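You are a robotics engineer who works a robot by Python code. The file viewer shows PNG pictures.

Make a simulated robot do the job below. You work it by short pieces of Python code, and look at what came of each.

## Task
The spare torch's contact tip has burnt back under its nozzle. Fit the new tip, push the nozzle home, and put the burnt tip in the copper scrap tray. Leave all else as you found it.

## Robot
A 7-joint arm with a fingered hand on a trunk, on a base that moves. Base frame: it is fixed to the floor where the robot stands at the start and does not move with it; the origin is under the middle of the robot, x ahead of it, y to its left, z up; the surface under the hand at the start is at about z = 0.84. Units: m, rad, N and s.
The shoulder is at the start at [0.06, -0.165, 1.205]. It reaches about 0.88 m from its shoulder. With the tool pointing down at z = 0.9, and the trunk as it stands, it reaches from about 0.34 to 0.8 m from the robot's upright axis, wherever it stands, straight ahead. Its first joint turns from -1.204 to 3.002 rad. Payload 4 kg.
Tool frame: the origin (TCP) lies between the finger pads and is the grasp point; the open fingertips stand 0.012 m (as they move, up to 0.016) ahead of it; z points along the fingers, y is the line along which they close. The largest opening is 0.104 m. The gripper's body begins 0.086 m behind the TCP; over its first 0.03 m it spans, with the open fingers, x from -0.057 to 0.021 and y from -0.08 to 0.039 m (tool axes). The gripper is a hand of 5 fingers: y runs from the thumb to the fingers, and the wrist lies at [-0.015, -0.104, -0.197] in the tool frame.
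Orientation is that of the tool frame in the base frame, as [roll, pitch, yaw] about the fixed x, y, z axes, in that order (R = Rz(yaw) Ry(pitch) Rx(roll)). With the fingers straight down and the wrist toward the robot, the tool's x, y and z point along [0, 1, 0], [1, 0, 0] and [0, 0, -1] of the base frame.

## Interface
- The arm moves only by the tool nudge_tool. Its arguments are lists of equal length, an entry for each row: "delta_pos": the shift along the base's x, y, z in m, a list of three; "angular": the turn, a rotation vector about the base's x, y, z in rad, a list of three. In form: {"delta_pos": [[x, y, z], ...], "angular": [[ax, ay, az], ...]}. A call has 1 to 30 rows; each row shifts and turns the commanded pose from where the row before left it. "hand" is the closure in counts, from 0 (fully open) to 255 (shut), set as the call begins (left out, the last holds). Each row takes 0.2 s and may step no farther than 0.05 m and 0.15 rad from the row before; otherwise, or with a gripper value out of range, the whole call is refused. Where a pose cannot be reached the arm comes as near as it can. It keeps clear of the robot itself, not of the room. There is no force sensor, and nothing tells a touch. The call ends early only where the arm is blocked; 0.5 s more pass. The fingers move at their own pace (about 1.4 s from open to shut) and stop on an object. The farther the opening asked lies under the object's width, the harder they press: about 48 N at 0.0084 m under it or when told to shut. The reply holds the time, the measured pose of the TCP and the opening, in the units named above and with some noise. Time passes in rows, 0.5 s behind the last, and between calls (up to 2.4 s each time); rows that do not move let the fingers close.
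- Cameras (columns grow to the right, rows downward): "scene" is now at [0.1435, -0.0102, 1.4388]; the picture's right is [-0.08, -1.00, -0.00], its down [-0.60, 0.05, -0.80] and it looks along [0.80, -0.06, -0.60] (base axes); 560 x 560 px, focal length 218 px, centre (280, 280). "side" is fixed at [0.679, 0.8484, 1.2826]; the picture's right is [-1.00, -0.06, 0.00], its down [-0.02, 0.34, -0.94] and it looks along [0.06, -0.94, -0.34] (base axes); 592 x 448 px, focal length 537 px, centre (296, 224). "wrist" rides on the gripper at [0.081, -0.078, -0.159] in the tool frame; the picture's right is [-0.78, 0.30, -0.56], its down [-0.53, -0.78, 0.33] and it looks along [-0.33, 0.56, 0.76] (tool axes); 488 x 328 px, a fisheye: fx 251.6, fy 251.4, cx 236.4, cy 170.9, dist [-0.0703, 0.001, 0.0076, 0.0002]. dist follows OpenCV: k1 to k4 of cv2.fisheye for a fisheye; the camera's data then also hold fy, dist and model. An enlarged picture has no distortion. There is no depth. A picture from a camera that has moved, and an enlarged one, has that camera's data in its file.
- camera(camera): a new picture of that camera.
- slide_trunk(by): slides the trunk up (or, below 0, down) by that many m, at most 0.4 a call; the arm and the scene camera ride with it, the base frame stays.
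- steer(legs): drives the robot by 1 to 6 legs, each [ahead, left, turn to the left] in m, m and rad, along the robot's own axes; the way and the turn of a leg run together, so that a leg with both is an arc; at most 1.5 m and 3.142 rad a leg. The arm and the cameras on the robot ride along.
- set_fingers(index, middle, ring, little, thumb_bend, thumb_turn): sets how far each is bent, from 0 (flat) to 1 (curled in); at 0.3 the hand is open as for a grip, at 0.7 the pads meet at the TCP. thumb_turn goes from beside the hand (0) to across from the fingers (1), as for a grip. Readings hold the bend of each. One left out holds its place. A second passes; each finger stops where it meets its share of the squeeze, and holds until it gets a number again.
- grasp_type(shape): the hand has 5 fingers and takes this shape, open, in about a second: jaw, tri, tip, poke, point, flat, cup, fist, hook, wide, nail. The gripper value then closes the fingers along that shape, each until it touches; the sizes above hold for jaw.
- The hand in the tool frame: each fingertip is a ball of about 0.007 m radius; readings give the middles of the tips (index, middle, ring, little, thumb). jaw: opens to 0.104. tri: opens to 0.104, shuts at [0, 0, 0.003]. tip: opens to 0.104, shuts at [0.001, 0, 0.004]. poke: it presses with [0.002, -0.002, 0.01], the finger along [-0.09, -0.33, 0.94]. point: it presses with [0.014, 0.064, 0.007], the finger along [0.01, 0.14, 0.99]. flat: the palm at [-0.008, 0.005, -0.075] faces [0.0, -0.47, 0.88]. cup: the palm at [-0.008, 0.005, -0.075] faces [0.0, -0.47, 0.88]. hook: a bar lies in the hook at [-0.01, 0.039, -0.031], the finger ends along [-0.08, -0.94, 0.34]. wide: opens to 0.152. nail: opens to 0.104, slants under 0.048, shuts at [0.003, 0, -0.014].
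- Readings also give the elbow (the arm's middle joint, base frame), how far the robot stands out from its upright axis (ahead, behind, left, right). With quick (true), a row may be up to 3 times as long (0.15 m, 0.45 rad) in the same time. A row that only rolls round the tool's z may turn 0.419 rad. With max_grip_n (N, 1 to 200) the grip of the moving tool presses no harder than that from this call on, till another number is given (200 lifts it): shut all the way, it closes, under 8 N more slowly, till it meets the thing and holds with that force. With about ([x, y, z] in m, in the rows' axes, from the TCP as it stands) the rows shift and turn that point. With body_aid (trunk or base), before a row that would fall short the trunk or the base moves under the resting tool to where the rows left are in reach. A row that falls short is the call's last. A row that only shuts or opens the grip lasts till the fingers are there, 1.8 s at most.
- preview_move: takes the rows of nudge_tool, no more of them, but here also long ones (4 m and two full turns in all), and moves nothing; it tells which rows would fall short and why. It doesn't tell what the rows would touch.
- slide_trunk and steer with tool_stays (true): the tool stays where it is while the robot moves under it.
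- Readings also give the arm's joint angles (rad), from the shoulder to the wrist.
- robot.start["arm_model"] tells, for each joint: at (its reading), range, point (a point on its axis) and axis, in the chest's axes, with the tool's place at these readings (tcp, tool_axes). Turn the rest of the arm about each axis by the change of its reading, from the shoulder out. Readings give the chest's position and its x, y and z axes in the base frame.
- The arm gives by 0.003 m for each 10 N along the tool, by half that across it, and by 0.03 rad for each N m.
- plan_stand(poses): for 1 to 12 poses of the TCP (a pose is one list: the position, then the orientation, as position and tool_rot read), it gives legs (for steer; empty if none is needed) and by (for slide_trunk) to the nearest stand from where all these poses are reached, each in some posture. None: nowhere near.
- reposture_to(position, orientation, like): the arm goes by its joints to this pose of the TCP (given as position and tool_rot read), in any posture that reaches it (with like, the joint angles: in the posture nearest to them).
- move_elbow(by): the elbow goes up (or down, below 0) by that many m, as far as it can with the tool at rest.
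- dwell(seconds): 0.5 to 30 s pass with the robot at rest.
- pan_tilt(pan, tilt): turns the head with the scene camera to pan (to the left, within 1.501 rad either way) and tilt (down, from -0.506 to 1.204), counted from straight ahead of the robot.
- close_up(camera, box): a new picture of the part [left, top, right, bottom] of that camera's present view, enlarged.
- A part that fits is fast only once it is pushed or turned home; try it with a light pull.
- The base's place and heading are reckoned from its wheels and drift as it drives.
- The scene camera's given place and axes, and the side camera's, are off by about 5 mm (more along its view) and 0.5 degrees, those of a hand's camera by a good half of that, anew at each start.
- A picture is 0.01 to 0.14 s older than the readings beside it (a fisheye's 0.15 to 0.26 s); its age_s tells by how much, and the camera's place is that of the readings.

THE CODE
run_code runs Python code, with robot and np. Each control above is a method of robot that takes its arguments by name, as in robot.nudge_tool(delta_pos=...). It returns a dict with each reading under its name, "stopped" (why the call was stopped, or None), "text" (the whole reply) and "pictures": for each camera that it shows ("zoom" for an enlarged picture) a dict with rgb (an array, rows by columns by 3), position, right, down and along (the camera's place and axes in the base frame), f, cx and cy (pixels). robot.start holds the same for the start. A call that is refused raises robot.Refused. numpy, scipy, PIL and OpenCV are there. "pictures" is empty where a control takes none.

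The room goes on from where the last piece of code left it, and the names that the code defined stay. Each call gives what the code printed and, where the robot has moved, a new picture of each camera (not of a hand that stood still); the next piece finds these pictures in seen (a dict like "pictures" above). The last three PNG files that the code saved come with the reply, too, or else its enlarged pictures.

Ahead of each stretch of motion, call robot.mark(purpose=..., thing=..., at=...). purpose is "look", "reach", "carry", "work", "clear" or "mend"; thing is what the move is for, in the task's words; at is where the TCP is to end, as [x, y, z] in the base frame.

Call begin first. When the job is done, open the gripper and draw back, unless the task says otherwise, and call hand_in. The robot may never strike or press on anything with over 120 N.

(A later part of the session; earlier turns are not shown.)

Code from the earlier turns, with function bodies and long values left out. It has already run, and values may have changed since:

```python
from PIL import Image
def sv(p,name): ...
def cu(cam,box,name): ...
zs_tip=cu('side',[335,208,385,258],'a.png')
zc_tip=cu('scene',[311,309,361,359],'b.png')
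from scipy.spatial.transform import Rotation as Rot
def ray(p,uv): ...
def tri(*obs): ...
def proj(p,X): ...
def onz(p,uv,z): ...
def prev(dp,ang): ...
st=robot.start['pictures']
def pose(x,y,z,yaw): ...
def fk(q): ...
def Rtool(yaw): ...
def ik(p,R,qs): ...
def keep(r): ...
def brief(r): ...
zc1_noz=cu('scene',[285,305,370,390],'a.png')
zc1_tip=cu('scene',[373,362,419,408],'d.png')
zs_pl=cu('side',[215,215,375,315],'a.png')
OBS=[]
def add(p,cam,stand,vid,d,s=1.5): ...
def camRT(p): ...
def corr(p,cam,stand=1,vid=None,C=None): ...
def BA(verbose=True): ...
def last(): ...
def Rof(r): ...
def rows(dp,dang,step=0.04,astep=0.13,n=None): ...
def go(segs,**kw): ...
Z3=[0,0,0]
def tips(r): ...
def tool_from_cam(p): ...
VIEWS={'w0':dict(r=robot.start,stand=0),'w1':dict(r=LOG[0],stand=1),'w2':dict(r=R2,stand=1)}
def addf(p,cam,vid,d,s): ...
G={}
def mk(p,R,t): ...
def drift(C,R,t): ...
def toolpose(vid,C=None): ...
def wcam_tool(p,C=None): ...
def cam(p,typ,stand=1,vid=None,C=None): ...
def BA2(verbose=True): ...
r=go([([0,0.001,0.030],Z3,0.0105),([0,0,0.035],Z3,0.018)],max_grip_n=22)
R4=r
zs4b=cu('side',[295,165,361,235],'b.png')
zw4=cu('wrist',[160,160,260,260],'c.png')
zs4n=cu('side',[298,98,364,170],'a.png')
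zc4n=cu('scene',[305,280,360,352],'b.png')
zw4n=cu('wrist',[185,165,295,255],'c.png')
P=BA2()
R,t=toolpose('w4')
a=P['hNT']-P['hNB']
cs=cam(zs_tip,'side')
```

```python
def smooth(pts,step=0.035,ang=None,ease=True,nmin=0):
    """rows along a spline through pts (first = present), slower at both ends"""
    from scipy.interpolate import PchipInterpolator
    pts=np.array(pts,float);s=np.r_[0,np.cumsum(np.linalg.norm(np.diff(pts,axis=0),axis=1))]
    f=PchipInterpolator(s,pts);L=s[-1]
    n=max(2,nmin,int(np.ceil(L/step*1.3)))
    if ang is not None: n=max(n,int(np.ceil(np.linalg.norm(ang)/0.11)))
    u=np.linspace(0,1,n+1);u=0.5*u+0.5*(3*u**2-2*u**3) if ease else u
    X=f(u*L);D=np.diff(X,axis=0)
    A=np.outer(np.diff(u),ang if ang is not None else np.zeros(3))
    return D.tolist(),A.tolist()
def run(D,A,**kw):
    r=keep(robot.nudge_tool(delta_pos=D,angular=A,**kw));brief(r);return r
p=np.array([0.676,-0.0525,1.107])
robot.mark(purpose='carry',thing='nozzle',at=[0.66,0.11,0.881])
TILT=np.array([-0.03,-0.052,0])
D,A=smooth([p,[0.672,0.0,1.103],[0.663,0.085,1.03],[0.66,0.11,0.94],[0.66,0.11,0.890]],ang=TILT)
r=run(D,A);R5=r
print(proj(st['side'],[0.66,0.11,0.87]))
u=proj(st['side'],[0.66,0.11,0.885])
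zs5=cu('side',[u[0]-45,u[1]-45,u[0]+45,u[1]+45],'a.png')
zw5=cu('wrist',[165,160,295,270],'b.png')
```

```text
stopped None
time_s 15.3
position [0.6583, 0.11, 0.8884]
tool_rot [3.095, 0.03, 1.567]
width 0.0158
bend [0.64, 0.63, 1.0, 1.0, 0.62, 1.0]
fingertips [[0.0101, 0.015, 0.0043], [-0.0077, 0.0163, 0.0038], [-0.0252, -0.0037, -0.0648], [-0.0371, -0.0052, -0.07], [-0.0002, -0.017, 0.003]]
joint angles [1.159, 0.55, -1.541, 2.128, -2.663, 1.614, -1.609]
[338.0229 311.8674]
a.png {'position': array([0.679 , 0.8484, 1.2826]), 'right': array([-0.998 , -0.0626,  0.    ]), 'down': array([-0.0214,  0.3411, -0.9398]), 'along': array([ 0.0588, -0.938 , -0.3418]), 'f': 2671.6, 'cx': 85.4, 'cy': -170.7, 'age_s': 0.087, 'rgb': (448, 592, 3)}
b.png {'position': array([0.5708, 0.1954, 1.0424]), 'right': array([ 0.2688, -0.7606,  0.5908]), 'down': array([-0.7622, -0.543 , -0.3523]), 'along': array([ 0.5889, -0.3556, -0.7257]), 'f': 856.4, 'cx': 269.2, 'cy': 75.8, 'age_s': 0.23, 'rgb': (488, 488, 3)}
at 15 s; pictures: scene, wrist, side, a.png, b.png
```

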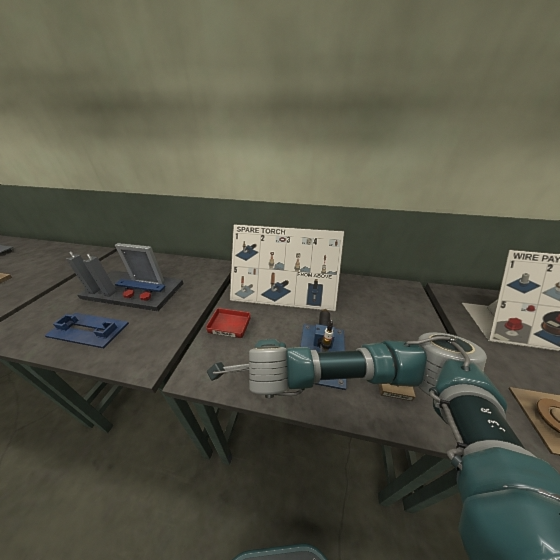

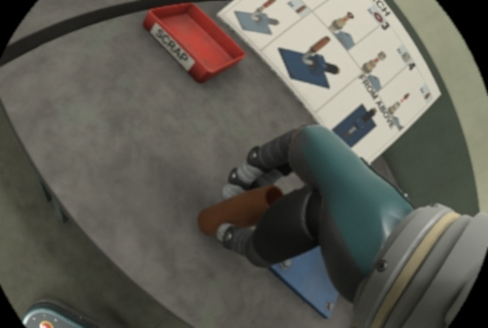

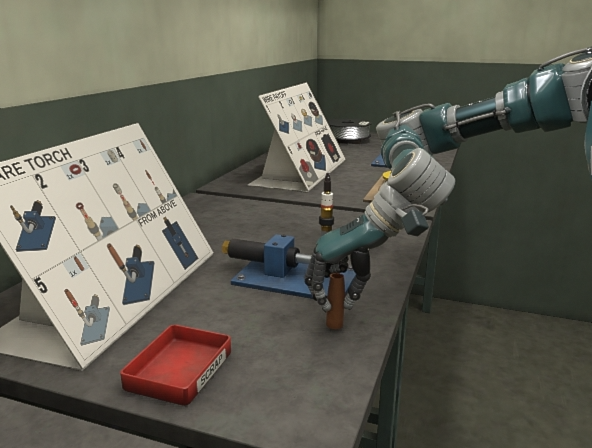

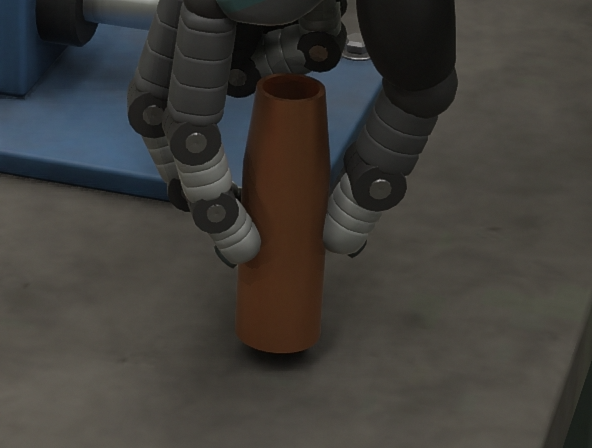

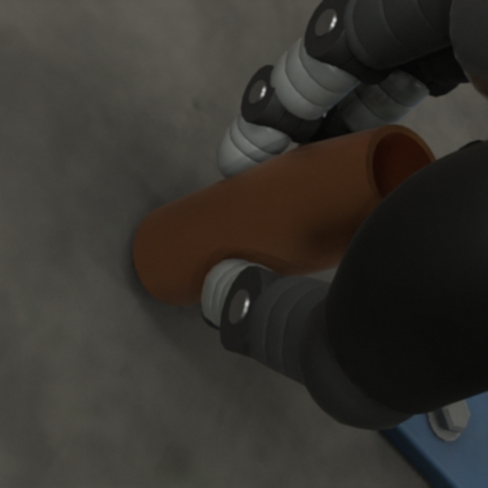

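```python
VIEWS['w5']=dict(r=R5,stand=1)
cw=cam(zw5,'wrist',1,'w5');cs=cam(zs5,'side')
a=tri((cw,(401,170)),(cs,(291,87)));b=tri((cw,(175,255)),(cs,(279,331)));print(a,b,(a[0]-b[0])/np.linalg.norm(a[0]-b[0]))
r=go([([0,0,-0.005],Z3),([0,0,-0.003],Z3)]);R6=r
zs6=cu('side',[u[0]-45,u[1]-45,u[0]+45,u[1]+45],'a.png')
```

```text
(array([0.6578, 0.1118, 0.9335]), [0.0003, 0.0003]) (array([0.6588, 0.1117, 0.8488]), [0.0005, 0.0005]) [-0.0119  0.0008  0.9999]
stopped None
time_s 15.9
position [0.659, 0.1096, 0.8828]
tool_rot [3.098, 0.03, 1.567]
width 0.0158
bend [0.64, 0.63, 1.0, 1.0, 0.62, 1.0]
fingertips [[0.0101, 0.015, 0.0043], [-0.0077, 0.0163, 0.0038], [-0.0252, -0.0037, -0.0648], [-0.0371, -0.0052, -0.07], [-0.0002, -0.017, 0.003]]
joint angles [1.15, 0.548, -1.55, 2.115, -2.676, 1.6, -1.607]
a.png {'position': array([0.679 , 0.8484, 1.2826]), 'right': array([-0.998 , -0.0626,  0.    ]), 'down': array([-0.0214,  0.3411, -0.9398]), 'along': array([ 0.0588, -0.938 , -0.3418]), 'f': 2671.6, 'cx': 85.4, 'cy': -170.7, 'age_s': 0.1, 'rgb': (448, 592, 3)}
at 16 s; pictures: scene, wrist, side, a.png
```

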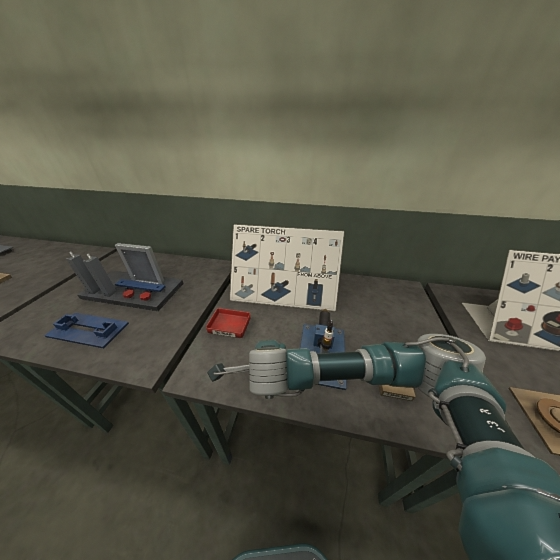

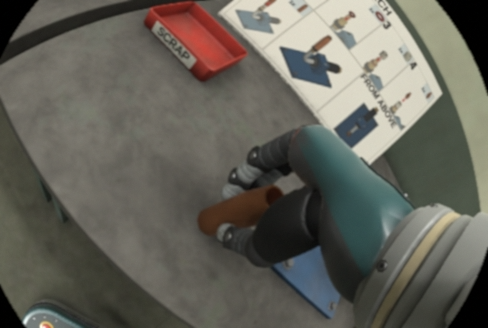

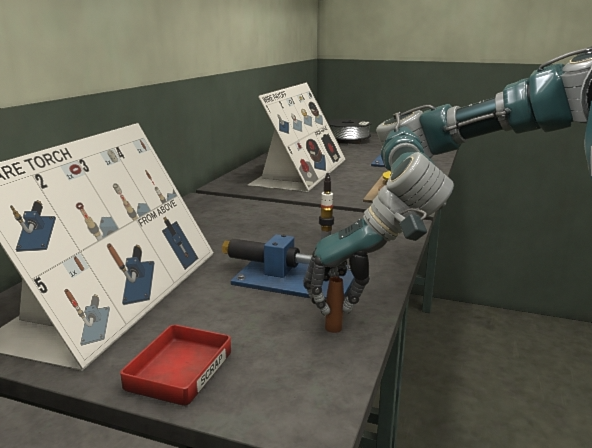

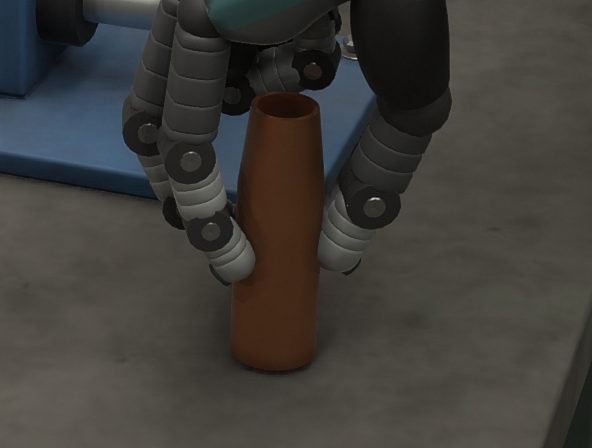

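```python
def enh(p,box,name,g=0.5,scale=4,gain=1.0):
    im=np.asarray(p['rgb']).astype(float)[box[1]:box[3],box[0]:box[2]]/255
    im=np.clip(im*gain,0,1)**g*255
    I=Image.fromarray(im.astype(np.uint8));I.resize((I.width*scale,I.height*scale),Image.BICUBIC).save(name)
enh(zs4b,[240,35,345,200],'a.png',0.6,5,3)
zs_old=cu('side',[307,168,348,209],'x.png')
enh(zs_old,[180,20,420,330],'a.png',0.7,2,4)
enh(zw4,[110,260,240,380],'b.png',0.7,5,3)
enh(zc4n,[215,300,305,430],'c.png',0.7,5,4)
p=np.array([0.659,0.1096,0.8828])
print(prev([[0,0,0.075],[0.008,-0.06,0.1],[0.01,-0.10,0.02]]+[[0,0,0]]*14,[[0,0,0],(-TILT).tolist(),[0,0,-0.9]]+[[0,0,-0.3]]*14))
```

```text
x.png {'position': array([0.679 , 0.8484, 1.2826]), 'right': array([-0.998 , -0.0626,  0.    ]), 'down': array([-0.0214,  0.3411, -0.9398]), 'along': array([ 0.0588, -0.938 , -0.3418]), 'f': 5864.5, 'cx': -48.2, 'cy': 611.9, 'age_s': 0.1, 'rgb': (448, 592, 3)}
every row is in reach
fingertips at the last pose, as now bent (base frame): [[0.674, -0.032, 1.073], [0.691, -0.038, 1.073], [0.7, -0.063, 1.142], [0.71, -0.068, 1.147], [0.671, -0.065, 1.074]]
at 16 s; pictures: scene, wrist, side, a.png, b.png, c.png
```

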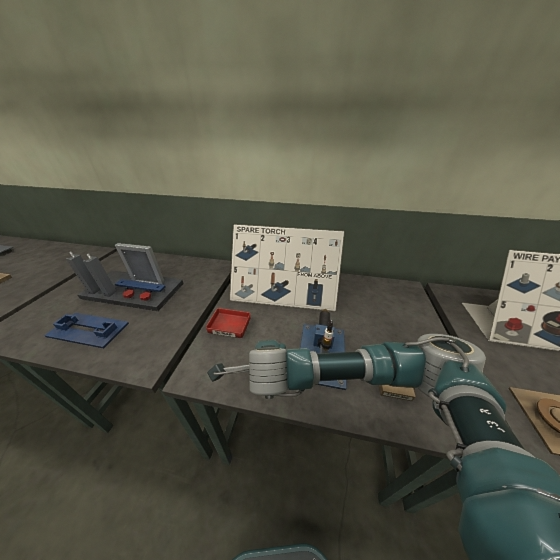

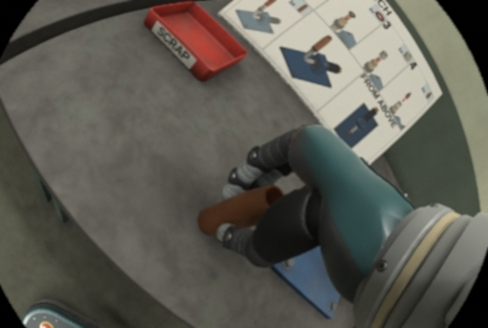

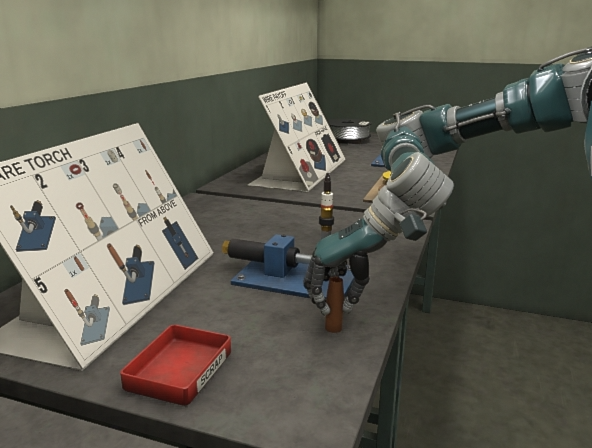

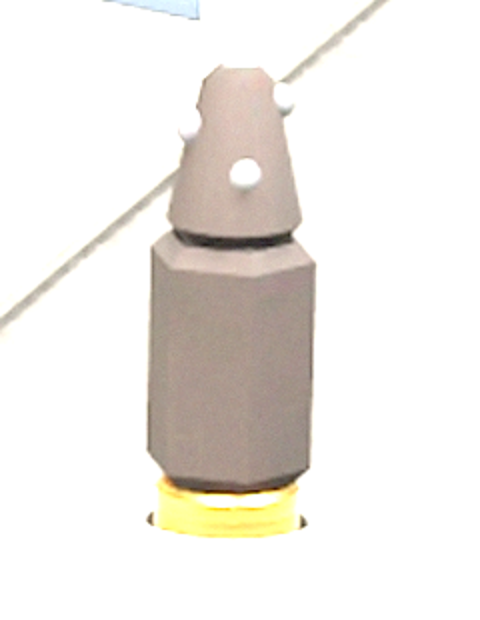

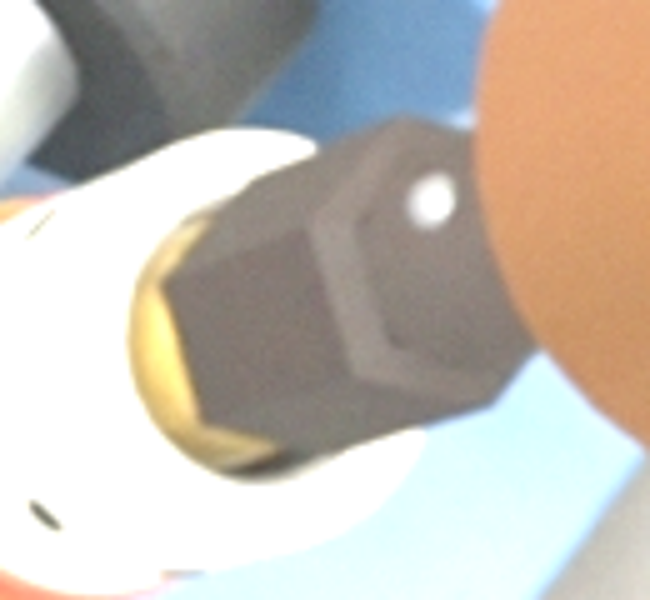

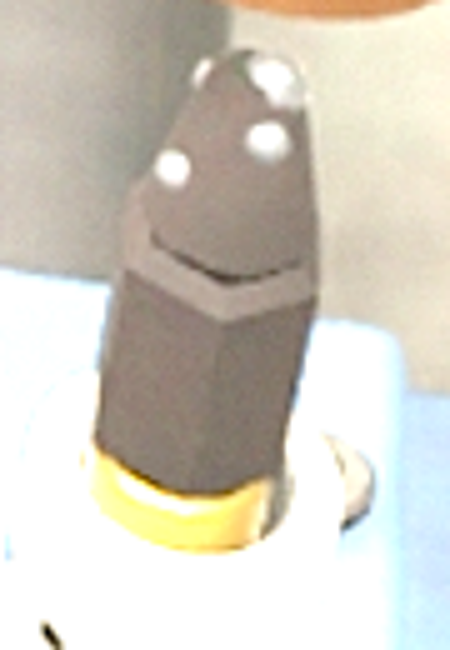

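```python
robot.mark(purpose='clear',thing='nozzle',at=[0.659,0.11,0.96])
r=go([(Z3,Z3)],hand=110)
D,A=rows([0,0,0.078],Z3,0.026)
r=run(D,A);R7=r
zs7=cu('side',[u[0]-45,u[1]-55,u[0]+45,u[1]+35],'a.png')
zw7=cu('wrist',[165,160,295,270],'b.png')
```

```text
stopped None
time_s 17.9
position [0.6584, 0.1107, 0.8821]
tool_rot [3.095, 0.03, 1.569]
width 0.0594
bend [0.47, 0.47, 0.95, 0.96, 0.48, 1.0]
fingertips [[0.0085, 0.037, 0.0035], [-0.0076, 0.0365, 0.0045], [-0.024, -0.0064, -0.0555], [-0.0353, -0.0081, -0.062], [0.0001, -0.0382, 0.0027]]
joint angles [1.15, 0.548, -1.55, 2.117, -2.676, 1.602, -1.607]
stopped None
time_s 19.7
position [0.659, 0.1097, 0.9597]
tool_rot [3.095, 0.03, 1.569]
width 0.0594
bend [0.47, 0.47, 0.95, 0.96, 0.47, 1.0]
fingertips [[0.0085, 0.037, 0.0035], [-0.0076, 0.0365, 0.0045], [-0.0252, -0.007, -0.0558], [-0.0353, -0.0081, -0.062], [0.0001, -0.0382, 0.0027]]
joint angles [1.262, 0.545, -1.421, 2.187, -2.498, 1.726, -1.653]
a.png {'position': array([0.679 , 0.8484, 1.2826]), 'right': array([-0.998 , -0.0626,  0.    ]), 'down': array([-0.0214,  0.3411, -0.9398]), 'along': array([ 0.0588, -0.938 , -0.3418]), 'f': 2671.6, 'cx': 85.4, 'cy': -121.0, 'age_s': 0.083, 'rgb': (448, 592, 3)}
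b.png {'position': array([0.5731, 0.195 , 1.1119]), 'right': array([ 0.266 , -0.7597,  0.5933]), 'down': array([-0.7619, -0.5428, -0.3534]), 'along': array([ 0.5906, -0.3581, -0.7232]), 'f': 856.4, 'cx': 269.2, 'cy': 75.8, 'age_s': 0.226, 'rgb': (488, 488, 3)}
at 20 s; pictures: scene, wrist, side, a.png, b.png
```

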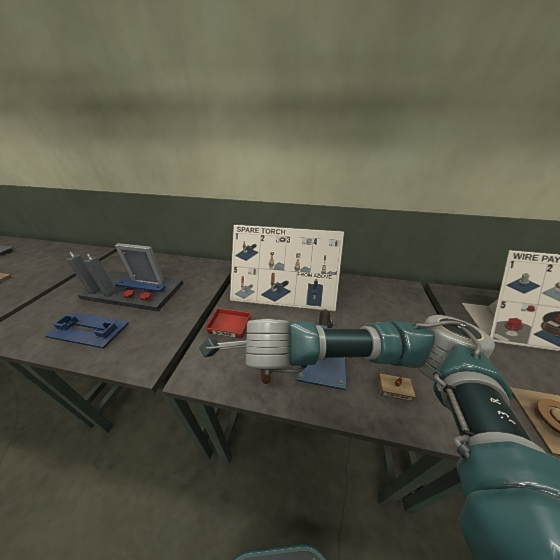

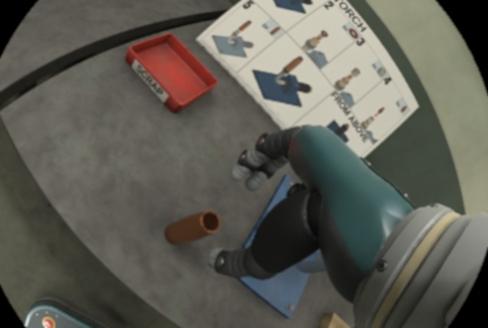

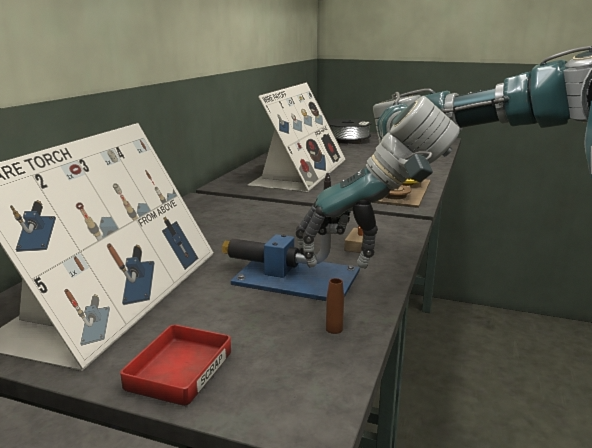

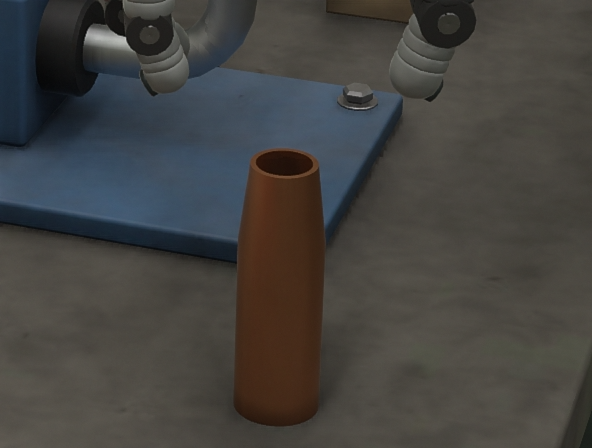

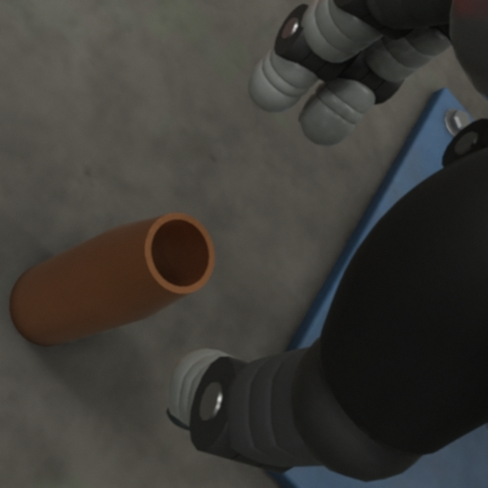

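```python
VIEWS['w7']=dict(r=R7,stand=1)
add(zs7,'side',0,'s',dict(NS=(284.5,163),B1=(358,91)),1.5)
add(zw7,'wrist',1,'w7',dict(NS=(180,254)),1.5)
addf(zw7,'wrist','w7',{0:(275,85),1:(325,119)},2)
addf(zs7,'side','w7',{0:(165,70),4:(415,74)},2.5)
def RZ(a): return Rot.from_rotvec([0,0,a])
CM=dict(tilt=TILT.copy(),d=0.0)   # commanded orientation = Rz(d)*tilt*R(yaw 90)
def arows(n,d1,tilt1=None,w=None):
    d0=CM['d'];t0=CM['tilt'];t1=t0 if tilt1 is None else np.array(tilt1,float)
    u=np.linspace(0,1,n+1) if w is None else np.r_[0,np.cumsum(w)/np.sum(w)]
    Rs=[RZ(d0+(d1-d0)*x)*Rot.from_rotvec(t0+(t1-t0)*x) for x in u]
    CM['d']=d1;CM['tilt']=t1
    return [(Rs[i+1]*Rs[i].inv()).as_rotvec().tolist() for i in range(n)]
robot.mark(purpose='reach',thing='burnt tip',at=[0.677,-0.052,1.027])
p=np.array([0.659,0.110,0.960])
D,_=smooth([p,[0.661,0.10,1.02],[0.666,0.06,1.075],[0.672,0.0,1.09],[0.6768,-0.052,1.085]],nmin=18)
A=arows(len(D),-2.5,[0,0,0]);print(len(D),max(np.linalg.norm(A,axis=1)))
print(prev(D,A))
r=run(D,A)
r=keep(robot.grasp_type(shape='tip'));brief(r);R8=r
print(r['text'])
```

```text
18 0.1389288631881595
every row is in reach
fingertips at the last pose, as now bent (base frame): [[0.653, -0.081, 1.081], [0.643, -0.067, 1.081], [0.668, -0.027, 1.141], [0.663, -0.018, 1.147], [0.708, -0.029, 1.082]]
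stopped None
time_s 23.9
position [0.6796, -0.0517, 1.085]
tool_rot [3.14, 0.003, -0.931]
width 0.0594
bend [0.47, 0.47, 0.95, 0.96, 0.47, 1.0]
fingertips [[0.0085, 0.037, 0.0035], [-0.0076, 0.0365, 0.0045], [-0.0252, -0.007, -0.0558], [-0.0353, -0.0081, -0.062], [0.0001, -0.0382, 0.0027]]
joint angles [2.159, 0.412, -2.253, 1.464, -0.883, 1.911, 0.131]
stopped None
time_s 24.8
position [0.6797, -0.0516, 1.0851]
tool_rot [3.14, 0.005, -0.93]
width 0.1
bend [0.32, 0.9, 0.95, 0.96, 0.3, 0.98]
fingertips [[-0.0001, 0.0548, 0.003], [-0.0082, -0.0035, -0.0431], [-0.0252, -0.007, -0.0558], [-0.0353, -0.0081, -0.062], [-0.0002, -0.0589, 0.0021]]
joint angles [2.159, 0.412, -2.253, 1.464, -0.883, 1.911, 0.129]
time_s: 24.8
position: [0.6797, -0.0516, 1.0851]
tool_rot: [3.14, 0.005, -0.93]
width: 0.1
shape: tip
bend: [0.32, 0.9, 0.95, 0.96, 0.3, 0.98]
fingertips: [[-0.0001, 0.0548, 0.003], [-0.0082, -0.0035, -0.0431], [-0.0252, -0.007, -0.0558], [-0.0353, -0.0081, -0.062], [-0.0002, -0.0589, 0.0021]]
joint angles: [2.159, 0.412, -2.253, 1.464, -0.883, 1.911, 0.129]
elbow: [0.5165, -0.1748, 1.3646]
trunk travel left (down, up): [-0.696, 0.214]
robot x, y, heading: [0.1895, 0.1111, -0.0]
stands out: [0.632, 0.24, 0.24, 0.37]
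chest position: [0.189, 0.1067, 1.2009]
chest axes: [[1.0, -0.0011, -0.0029], [0.0011, 1.0, 0.002], [0.0029, -0.002, 1.0]]
head pan, tilt: [-0.075, 0.641]
at 25 s; pictures: scene, wrist, side
```

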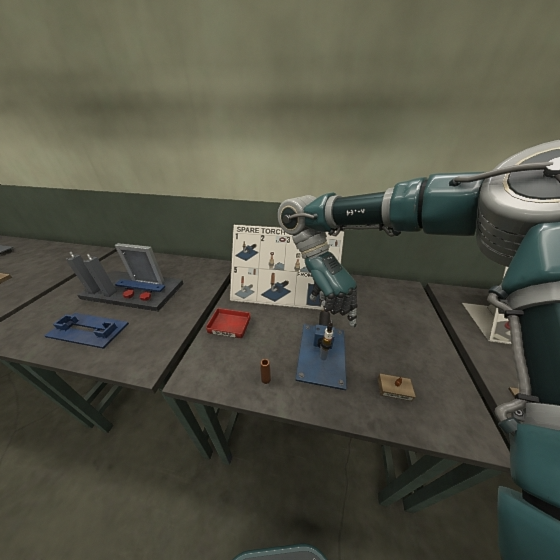

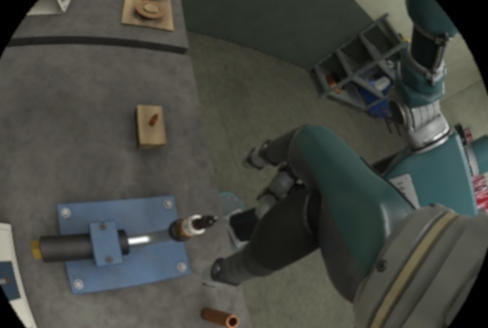

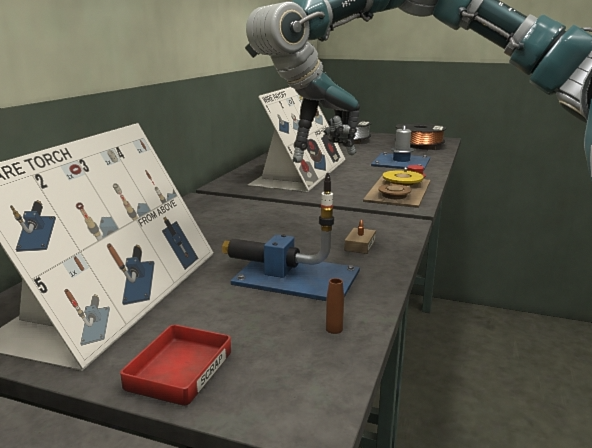

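```python
VIEWS['w8']=dict(r=R8,stand=1)
zw8a=cu('wrist',[50,170,200,310],'a.png')
zw8b=cu('wrist',[165,195,235,265],'b.png')
zw8c=cu('wrist',[120,95,180,155],'c.png')
```

```text
a.png {'position': array([ 0.7895, -0.0701,  1.243 ]), 'right': array([-0.7   ,  0.4433,  0.5598]), 'down': array([ 0.3021,  0.8942, -0.3304]), 'along': array([-0.6471, -0.0622, -0.7599]), 'f': 461.3, 'cx': 555.1, 'cy': 37.5, 'age_s': 0.252, 'rgb': (488, 488, 3)}
b.png {'position': array([ 0.7895, -0.0701,  1.243 ]), 'right': array([-0.7   ,  0.4433,  0.5598]), 'down': array([ 0.3021,  0.8942, -0.3304]), 'along': array([-0.6471, -0.0622, -0.7599]), 'f': 1543.6, 'cx': 489.1, 'cy': -148.7, 'age_s': 0.252, 'rgb': (488, 488, 3)}
c.png {'position': array([ 0.7895, -0.0701,  1.243 ]), 'right': array([-0.7   ,  0.4433,  0.5598]), 'down': array([ 0.3021,  0.8942, -0.3304]), 'along': array([-0.6471, -0.0622, -0.7599]), 'f': 1620.0, 'cx': 859.4, 'cy': 576.9, 'age_s': 0.252, 'rgb': (488, 488, 3)}
at 25 s; pictures: a.png, b.png, c.png
```

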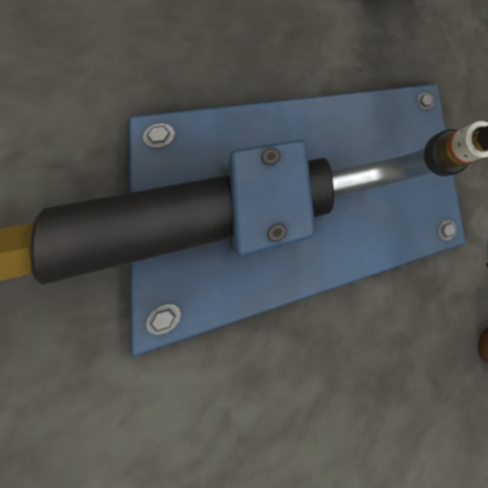

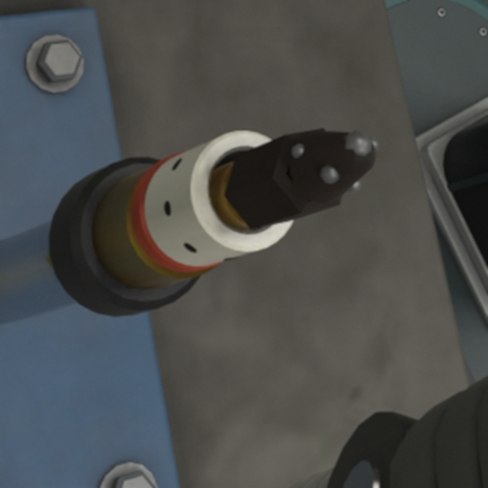

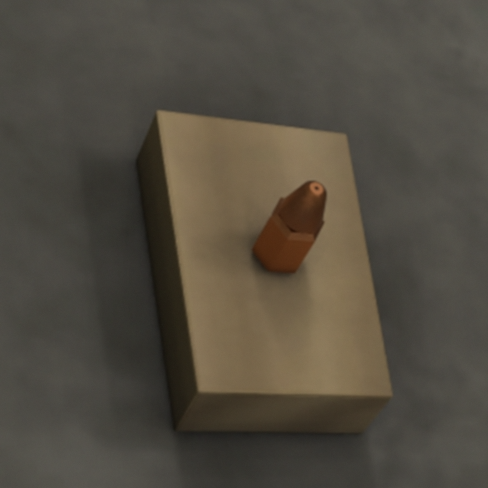

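```python
add(zw8a,'wrist',1,'w8',dict(B4=(157,134),B3=(163,319),B2=(427,100),B1=(450,229),C2=(271,156),C1=(278,232)),1.0)
add(zw8b,'wrist',1,'w8',dict(DT=(244,191),B2=(62,58)),2)
add(zw8c,'wrist',1,'w8',dict(TT=(317,188),K3=(159,111),K2=(346,134),K1=(391,396),K4=(198,392)),2)
P=BA2()
print(toolpose('w8')[1],tool_from_cam(zw8a))
```

```text
side [ 0.0018  0.0194 -0.0007  0.0221  0.0029  0.0067]
scene [ 0.0026 -0.0011  0.0024  0.007   0.0034 -0.0001]
wrist [ 0.0035 -0.0056 -0.0011  0.0062  0.0001 -0.0138]
drift [ 0.002  -0.0021 -0.003 ]
c0 [ 0.0001  0.0005  0.0003  0.0019 -0.0007 -0.    ]
c1 [ 0.0002 -0.0003 -0.     -0.0022  0.0003 -0.0003]
c4 [-0.0003 -0.0002 -0.0002  0.0001 -0.0002  0.0001]
w0 [ 0.     -0.0008 -0.0005  0.0016 -0.0016  0.0001]
w1 [-0.002  -0.0012 -0.0007 -0.0008  0.0049  0.0026]
w2 [ 0.0015 -0.0007  0.0008  0.003  -0.0001 -0.0011]
w3 [-0.0004 -0.001   0.0012 -0.0012 -0.0018  0.0011]
w4 [-0.0007  0.0026 -0.0003  0.002  -0.0017  0.    ]
w7 [ 0.0028  0.0003 -0.0012 -0.0001 -0.0006 -0.0001]
w8 [-0.0011  0.0005  0.0014  0.0033  0.0051 -0.001 ]
B1 [0.65   0.0101 0.8828] [0.0005 0.0005 0.0009]
B2 [ 0.6281 -0.0944  0.8628] [0.0006 0.0006 0.0011]
B3 [ 0.8279 -0.0377  0.8606] [0.0007 0.0007 0.0011]
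B4 [ 0.7992 -0.1423  0.8604] [0.0008 0.0008 0.0014]
C1 [ 0.7675 -0.0546  0.9192] [0.0006 0.0006 0.0009]
C2 [ 0.7559 -0.0963  0.9197] [0.0006 0.0006 0.0009]
DT [ 0.6762 -0.0525  1.0149] [0.0005 0.0005 0.0006]
K1 [ 0.5914 -0.1918  0.8717] [0.0007 0.0009 0.0011]
K2 [ 0.5702 -0.2662  0.8726] [0.0009 0.0011 0.0013]
K3 [ 0.6169 -0.2794  0.873 ] [0.0009 0.0012 0.0013]
K4 [ 0.6382 -0.2049  0.8718] [0.0007 0.0009 0.0011]
NS [0.6625 0.1108 0.9225] [0.0006 0.001  0.001 ]
NT [ 0.6764 -0.0522  1.056 ] [0.0004 0.0005 0.0005]
OT [ 0.6768 -0.0517  1.0523] [0.0005 0.001  0.0006]
TT [ 0.6042 -0.2356  0.9061] [0.0008 0.001  0.0011]
hNB [ 0.6755 -0.0519  1.0698] [0.0006 0.0008 0.0007]
hNT [ 0.679  -0.0536  1.1544] [0.0006 0.0009 0.0007]
rms 4.38966355090205 [(('s', 'B1'), array([ 17.8, -33.2])), (('s', 'B2'), array([ 3.5, -3.8])), (('s', 'B3'), array([6.1, 1.8])), (('s', 'C1'), array([ 4.2, -0.6])), (('s', 'C2'), array([ 2.9, -0.4])), (('s', 'K1'), array([ 0.6, -2.5])), (('s', 'K2'), array([-1.7, -0.3])), (('c1', 'B1'), array([ 2.5, -5.4])), (('c1', 'B3'), array([-1.5,  1. ])), (('c1', 'NT'), array([-1.4,  1.7])), (('w1', 'B1'), array([1.2, 9.2])), (('w1', 'B3'), array([ 1.8, -1.7])), (('w1', 'K4'), array([-1.5, -0.3])), (('c0', 'B1'), array([-2.7, -9.9])), (('c0', 'B3'), array([-1. ,  2.5])), (('c0', 'C2'), array([-1. ,  1.9])), (('c0', 'NT'), array([-1.3,  3.8])), (('c0', 'K1'), array([1.8, 0.9])), (('w0', 'NT'), array([0.6, 1.7])), (('w2', 'B1'), array([-1.1,  4.9])), (('w3', 'B1'), array([-0.8,  2.8])), (('w3', 'B3'), array([ 1.9, -1.9])), (('w4', 'hNB'), array([ 0.1, -1.5])), (('s', 'DT'), array([ 2.5, -1.7])), (('s', 'B1'), array([-28.3,  37.1])), (('w8', 'B1'), array([15.5, -4.2])), (('w8', 'C1'), array([-2.1, -0. ])), (('w8', 'DT'), array([-2.1,  0.9])), (('w8', 'B2'), array([-1.9,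  1. ])), (('side', 'w1'), array([1.8, 1.6])), (('side', 'w1'), array([ 1.3, -2.4])), (('side', 'w2'), array([-2.3,  1. ])), (('side', 'w2'), array([-1.1, -1.6])), (('side', 'w4'), array([-1.9,  0.1])), (('wrist', 'w7'), array([-1.7,  1.1])), (('side', 'w7'), array([ 1.2, -2. ]))]
[ 0.6786 -0.0511  1.0865] (array([ 0.6792, -0.0524,  1.0836]), array([-3.14  ,  0.0046, -0.93  ]))
at 25 s; pictures: none, as the robot has not moved
```

```python
for i,o in enumerate(OBS):
    if o[0] is zs7 and o[4]=='B1': OBS[i]=o[:4]+('B2',)+o[5:]
P=BA2()
print(toolpose('w8')[1],tool_from_cam(zw8a))
```

```text
side [ 0.0024 -0.0003 -0.0031 -0.0012  0.0007 -0.0097]
scene [-0.0002 -0.0023 -0.0031  0.0034  0.007   0.0007]
wrist [ 0.0037 -0.0037 -0.0008 -0.0006 -0.001  -0.002 ]
drift [-0.0014 -0.0028 -0.    ]
c0 [-0.0002  0.0002  0.0001  0.0001  0.0002 -0.0001]
c1 [ 0.0001 -0.0001 -0.0001 -0.0005 -0.     -0.0004]
c4 [ 0.0001 -0.0002  0.0001  0.0001 -0.0004  0.0001]
w0 [ 0.0002 -0.0004  0.0004 -0.0002 -0.0007  0.0001]
w1 [-0.0008 -0.0004 -0.     -0.0012  0.0019 -0.0004]
w2 [ 0.0012 -0.0011  0.      0.001  -0.0013 -0.0002]
w3 [-0.0004 -0.0008  0.0005 -0.0014 -0.0009 -0.0003]
w4 [-0.0005  0.002  -0.0007  0.0019  0.0001  0.0001]
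w7 [ 0.0001  0.0001 -0.0003 -0.     -0.      0.    ]
w8 [ 0.0002  0.0006 -0.      0.0008  0.      0.0002]
B1 [0.6579 0.0099 0.8555] [0.0005 0.0006 0.001 ]
B2 [ 0.6277 -0.0955  0.8554] [0.0006 0.0006 0.001 ]
B3 [ 0.8307 -0.0396  0.8536] [0.0007 0.0007 0.0012]
B4 [ 0.8014 -0.1459  0.8528] [0.0008 0.0008 0.0014]
C1 [ 0.769  -0.0561  0.9143] [0.0006 0.0006 0.0009]
C2 [ 0.757  -0.0984  0.914 ] [0.0006 0.0006 0.001 ]
DT [ 0.6768 -0.0532  1.0126] [0.0005 0.0005 0.0006]
K1 [ 0.5896 -0.194   0.8651] [0.0007 0.0009 0.0012]
K2 [ 0.5678 -0.2698  0.8657] [0.0009 0.0012 0.0013]
K3 [ 0.615  -0.2834  0.8655] [0.0009 0.0012 0.0013]
K4 [ 0.637  -0.2076  0.8647] [0.0007 0.0009 0.0012]
NS [0.659  0.1118 0.9245] [0.0006 0.001  0.001 ]
NT [ 0.6764 -0.0527  1.0542] [0.0004 0.0005 0.0005]
OT [ 0.6767 -0.0523  1.051 ] [0.0005 0.001  0.0006]
TT [ 0.6024 -0.2385  0.8998] [0.0008 0.001  0.0011]
hNB [ 0.6758 -0.0523  1.0687] [0.0006 0.0008 0.0007]
hNT [ 0.6803 -0.0545  1.1533] [0.0006 0.0009 0.0007]
rms 0.488212741230348 [(('wrist', 'w4'), array([-0.4,  1.9]))]
[ 0.6799 -0.051   1.0851] (array([ 0.6792, -0.0524,  1.0836]), array([-3.14  ,  0.0046, -0.93  ]))
at 25 s; pictures: none, as the robot has not moved
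```

```python
AX=np.array([0.6767,-0.0528])
n=9
D,_=rows([-0.0015,-0.001,-0.025],Z3,n=n);A=arows(n,-3.75)
r=run(D,A,hand=160);R9=r
D,_=rows([0,0,-0.028],Z3,n=n);A=arows(n,-5.01)
print(prev(D,A))
r=run(D,A);R10=r
VIEWS['w10']=dict(r=R10,stand=1)
zs10=cu('side',[292,145,362,215],'a.png')
zw10=cu('wrist',[180,165,270,255],'b.png')
zc10=cu('scene',[305,300,355,350],'c.png')
```

```text
stopped None
time_s 27.1
position [0.6754, -0.0539, 1.0581]
tool_rot [3.136, 0.0, -2.186]
width 0.0392
bend [0.55, 0.93, 0.95, 0.96, 0.55, 1.0]
fingertips [[-0.0005, 0.0261, 0.0033], [-0.0077, -0.0042, -0.0473], [-0.0253, -0.0068, -0.0546], [-0.0358, -0.0074, -0.0611], [-0.0002, -0.0276, 0.003]]
joint angles [2.059, 0.672, -2.19, 1.422, -0.548, 1.613, 1.143]
every row is in reach
fingertips at the last pose, as now bent (base frame): [[0.684, -0.028, 1.028], [0.682, -0.059, 1.079], [0.698, -0.066, 1.087], [0.708, -0.071, 1.093], [0.668, -0.079, 1.029]]
stopped None
time_s 29.5
position [0.6746, -0.0508, 1.0321]
tool_rot [-3.139, -0.005, 2.844]
width 0.0392
bend [0.55, 0.93, 0.95, 0.96, 0.55, 1.0]
fingertips [[-0.0005, 0.0261, 0.0033], [-0.0077, -0.0042, -0.0473], [-0.0253, -0.0068, -0.0546], [-0.0358, -0.0074, -0.0611], [-0.0002, -0.0276, 0.003]]
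joint angles [2.128, 1.049, -2.192, 1.873, -0.916, 0.859, 2.386]
a.png {'position': array([0.679 , 0.8484, 1.2826]), 'right': array([-0.998 , -0.0626,  0.    ]), 'down': array([-0.0214,  0.3411, -0.9398]), 'along': array([ 0.0588, -0.938 , -0.3418]), 'f': 3434.9, 'cx': 97.6, 'cy': 505.6, 'age_s': 0.087, 'rgb': (448, 592, 3)}
b.png {'position': array([ 0.5755, -0.1033,  1.192 ]), 'right': array([0.8316, 0.0556, 0.5526]), 'down': array([ 0.281 , -0.9003, -0.3325]), 'along': array([ 0.479 ,  0.4318, -0.7642]), 'f': 1275.9, 'cx': 307.3, 'cy': 30.1, 'age_s': 0.23, 'rgb': (488, 488, 3)}
c.png {'position': array([0.3289, 0.0975, 1.4353]), 'right': array([-0.0766, -0.9971, -0.0029]), 'down': array([-0.5983,  0.0482, -0.7998]), 'along': array([ 0.7976, -0.0595, -0.6002]), 'f': 2444.2, 'cx': -280.0, 'cy': -224.0, 'age_s': 0.096, 'rgb': (560, 560, 3)}
at 29 s; pictures: scene, wrist, side, a.png, b.png, c.png
```

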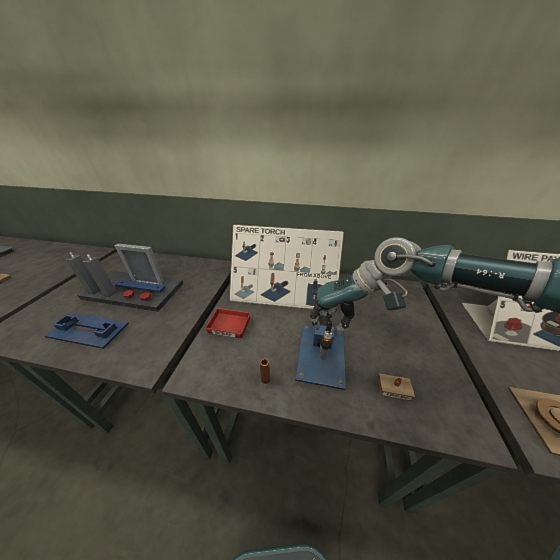

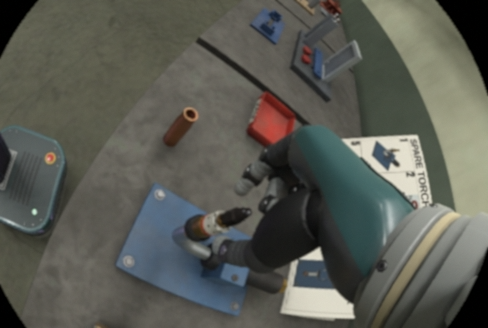

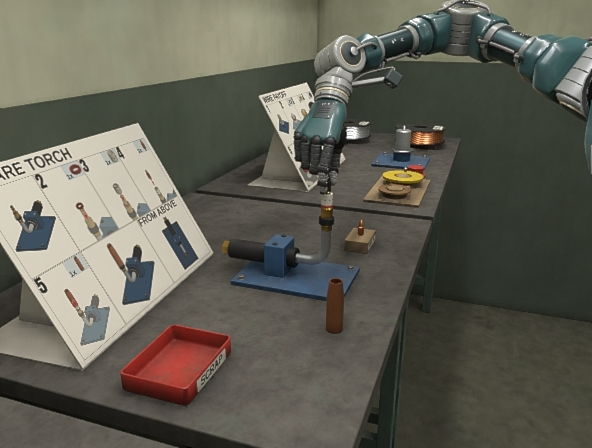

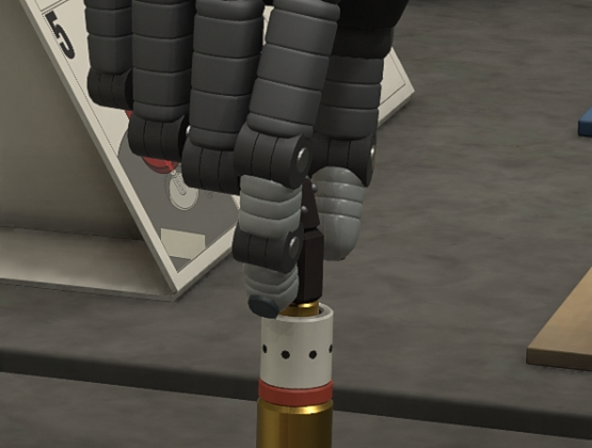

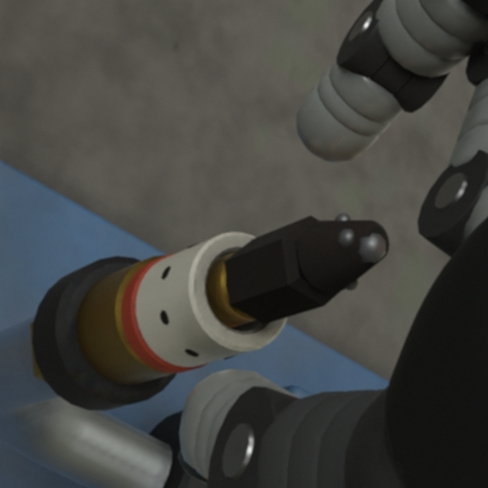

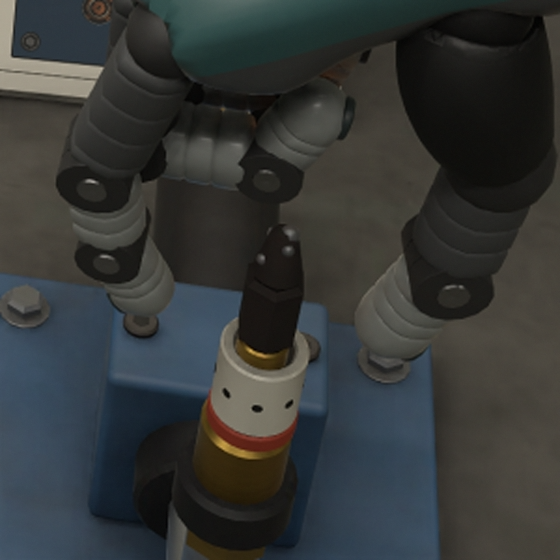

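```python
add(zw10,'wrist',1,'w10',dict(DT=(239,291)),2)
add(zc10,'scene',1,'c10',dict(DT=(264,347),B3=(25,298)),2)
addf(zw10,'wrist','w10',{0:(335,123)},2.5)
addf(zs10,'side','w10',{4:(334,234),0:(271,291)},3)
addf(zc10,'scene','w10',{0:(141,288),4:(393,322)},4)
def quick(vid,names=('DT',)):
    P=BA2(False);R,t=toolpose(vid);print(vid,'corr',G['views'][vid],'tool',t)
    for n in names:print(n,P[n],'in tool',R.T@(P[n]-t),'base off',P[n]-t)
    return P
# scene pictures used for tool points take their own view noise as zero
P=quick('w10')
```

```text
w10 corr [ 0.0011  0.0001 -0.0008 -0.0004 -0.0002  0.0001] tool [ 0.6757 -0.0507  1.0313]
DT [ 0.6763 -0.0532  1.0127] in tool [-0.0014 -0.0021  0.0186] base off [ 0.0006 -0.0025 -0.0186]
at 29 s; pictures: none, as the robot has not moved
```

```python
r=go([([0.0006,-0.0022,-0.001],Z3)])
r=go([(Z3,Z3)],hand=255,max_grip_n=30);R11=r
zw11=cu('wrist',[190,175,270,255],'a.png')
zc11=cu('scene',[308,303,352,347],'b.png')
```

```text
stopped None
time_s 30.1
position [0.6766, -0.0545, 1.0294]
tool_rot [-3.139, -0.005, 2.845]
width 0.0392
bend [0.55, 0.93, 0.95, 0.96, 0.55, 1.0]
fingertips [[-0.0005, 0.0261, 0.0033], [-0.0077, -0.0042, -0.0473], [-0.0253, -0.0068, -0.0546], [-0.0358, -0.0074, -0.0611], [-0.0002, -0.0276, 0.003]]
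joint angles [2.122, 1.052, -2.192, 1.866, -0.913, 0.86, 2.374]
stopped None
time_s 32.3
position [0.6808, -0.0546, 1.0285]
tool_rot [3.139, 0.001, 2.84]
width 0.0069
bend [0.7, 0.97, 0.98, 0.99, 0.68, 1.0]
fingertips [[0.0011, 0.0088, 0.0038], [-0.0077, -0.0034, -0.0532], [-0.024, -0.0073, -0.0597], [-0.0357, -0.0085, -0.0653], [-0.0032, -0.0068, 0.001]]
joint angles [2.126, 1.056, -2.194, 1.868, -0.92, 0.852, 2.379]
a.png {'position': array([ 0.5782, -0.1067,  1.1876]), 'right': array([0.8285, 0.0478, 0.5578]), 'down': array([ 0.2776, -0.9004, -0.3351]), 'along': array([ 0.4863,  0.4325, -0.7593]), 'f': 1438.0, 'cx': 283.6, 'cy': -24.0, 'age_s': 0.251, 'rgb': (488, 488, 3)}
b.png {'position': array([0.3322, 0.0963, 1.4349]), 'right': array([-0.0765, -0.9971, -0.0035]), 'down': array([-0.6001,  0.0489, -0.7985]), 'along': array([ 0.7963, -0.059 , -0.602 ]), 'f': 2777.5, 'cx': -356.4, 'cy': -292.7, 'age_s': 0.083, 'rgb': (560, 560, 3)}
at 32 s; pictures: scene, wrist, side, a.png, b.png
```

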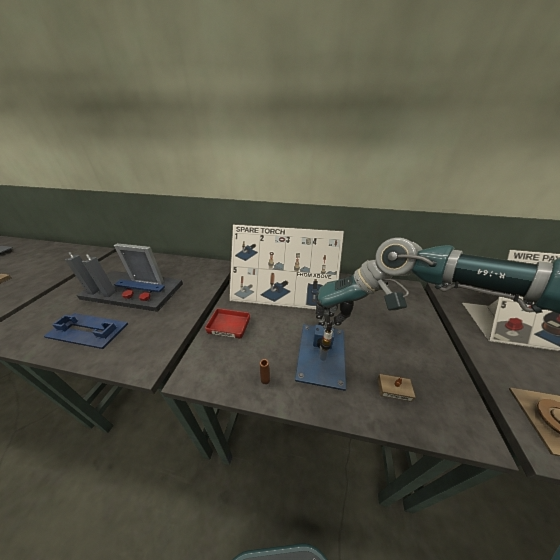

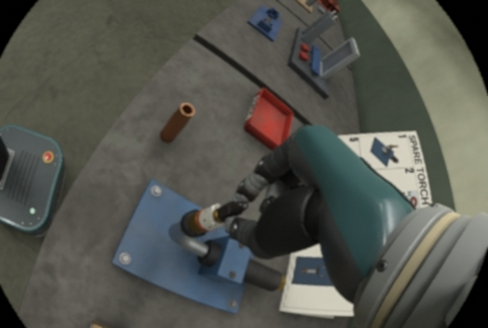

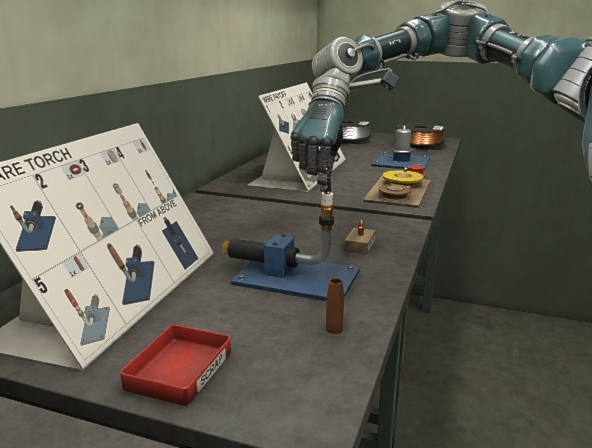

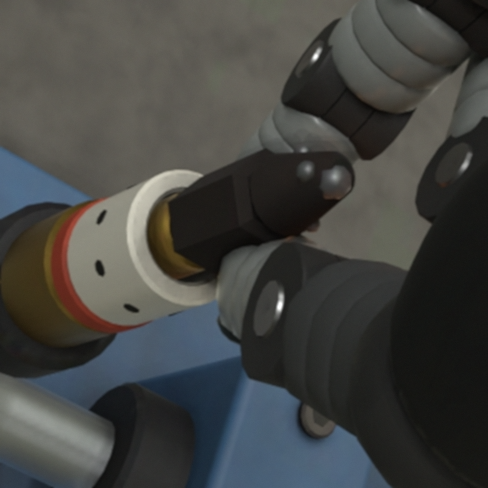

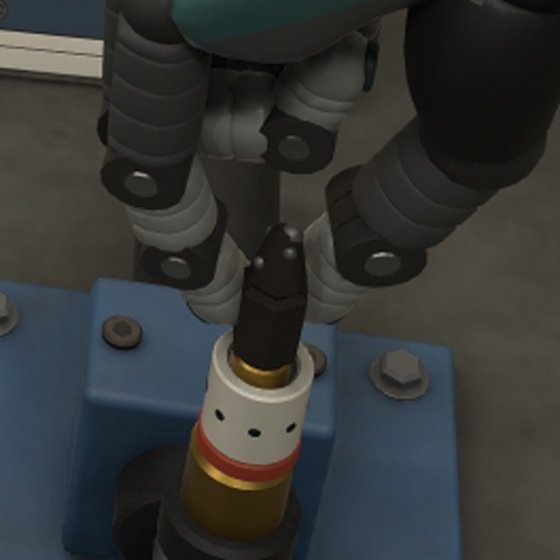

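```python
robot.mark(purpose='mend',thing='burnt tip',at=[0.6755,-0.053,1.030])
r=go([(Z3,Z3)],hand=175)
r=keep(robot.dwell(seconds=1.0));brief(r);R12=r
VIEWS['w12']=dict(r=R12,stand=1)
print(prev([[0,0,0]],[[0,0,0]]))
zs12=cu('side',[302,160,352,210],'a.png')
zw12=cu('wrist',[190,175,270,255],'b.png')
zc12=cu('scene',[308,303,352,347],'c.png')
print(tool_from_cam(zw12))
```

```text
stopped None
time_s 33.9
position [0.6766, -0.0532, 1.0298]
tool_rot [-3.141, -0.003, 2.84]
width 0.0348
bend [0.56, 0.93, 0.95, 0.96, 0.56, 1.0]
fingertips [[0.0001, 0.0238, 0.0038], [-0.0099, -0.0044, -0.0474], [-0.0248, -0.0068, -0.0554], [-0.0369, -0.0083, -0.0619], [-0.0003, -0.0246, 0.0036]]
joint angles [2.124, 1.054, -2.192, 1.868, -0.916, 0.857, 2.377]
stopped None
time_s 34.9
position [0.6767, -0.0532, 1.0299]
tool_rot [-3.141, -0.001, 2.84]
width 0.0346
bend [0.57, 0.93, 0.95, 0.96, 0.56, 1.0]
fingertips [[0.0001, 0.0238, 0.0038], [-0.009, -0.0039, -0.0473], [-0.0248, -0.0068, -0.0554], [-0.0369, -0.0083, -0.0619], [-0.0003, -0.0246, 0.0036]]
joint angles [2.124, 1.054, -2.192, 1.869, -0.916, 0.857, 2.377]
every row is in reach
fingertips at the last pose, as now bent (base frame): [[0.684, -0.032, 1.027], [0.684, -0.061, 1.078], [0.698, -0.069, 1.087], [0.71, -0.073, 1.093], [0.669, -0.078, 1.028]]
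a.png {'position': array([0.679 , 0.8484, 1.2826]), 'right': array([-0.998 , -0.0626,  0.    ]), 'down': array([-0.0214,  0.3411, -0.9398]), 'along': array([ 0.0588, -0.938 , -0.3418]), 'f': 4808.9, 'cx': 18.2, 'cy': 573.4, 'age_s': 0.112, 'rgb': (448, 592, 3)}
b.png {'position': array([ 0.5756, -0.1065,  1.1892]), 'right': array([0.8291, 0.0532, 0.5566]), 'down': array([ 0.2816, -0.8997, -0.3334]), 'along': array([ 0.483 ,  0.4331, -0.761 ]), 'f': 1438.0, 'cx': 283.6, 'cy': -24.0, 'age_s': 0.221, 'rgb': (488, 488, 3)}
c.png {'position': array([0.329 , 0.0973, 1.4353]), 'right': array([-0.0766, -0.9971, -0.003 ]), 'down': array([-0.5983,  0.0484, -0.7998]), 'along': array([ 0.7976, -0.0595, -0.6003]), 'f': 2777.5, 'cx': -356.4, 'cy': -292.7, 'age_s': 0.087, 'rgb': (560, 560, 3)}
(array([ 0.6745, -0.0555,  1.0295]), array([-3.1408,  0.0001,  2.8418]))
at 35 s; pictures: scene, wrist, side, a.png, b.png, c.png
```

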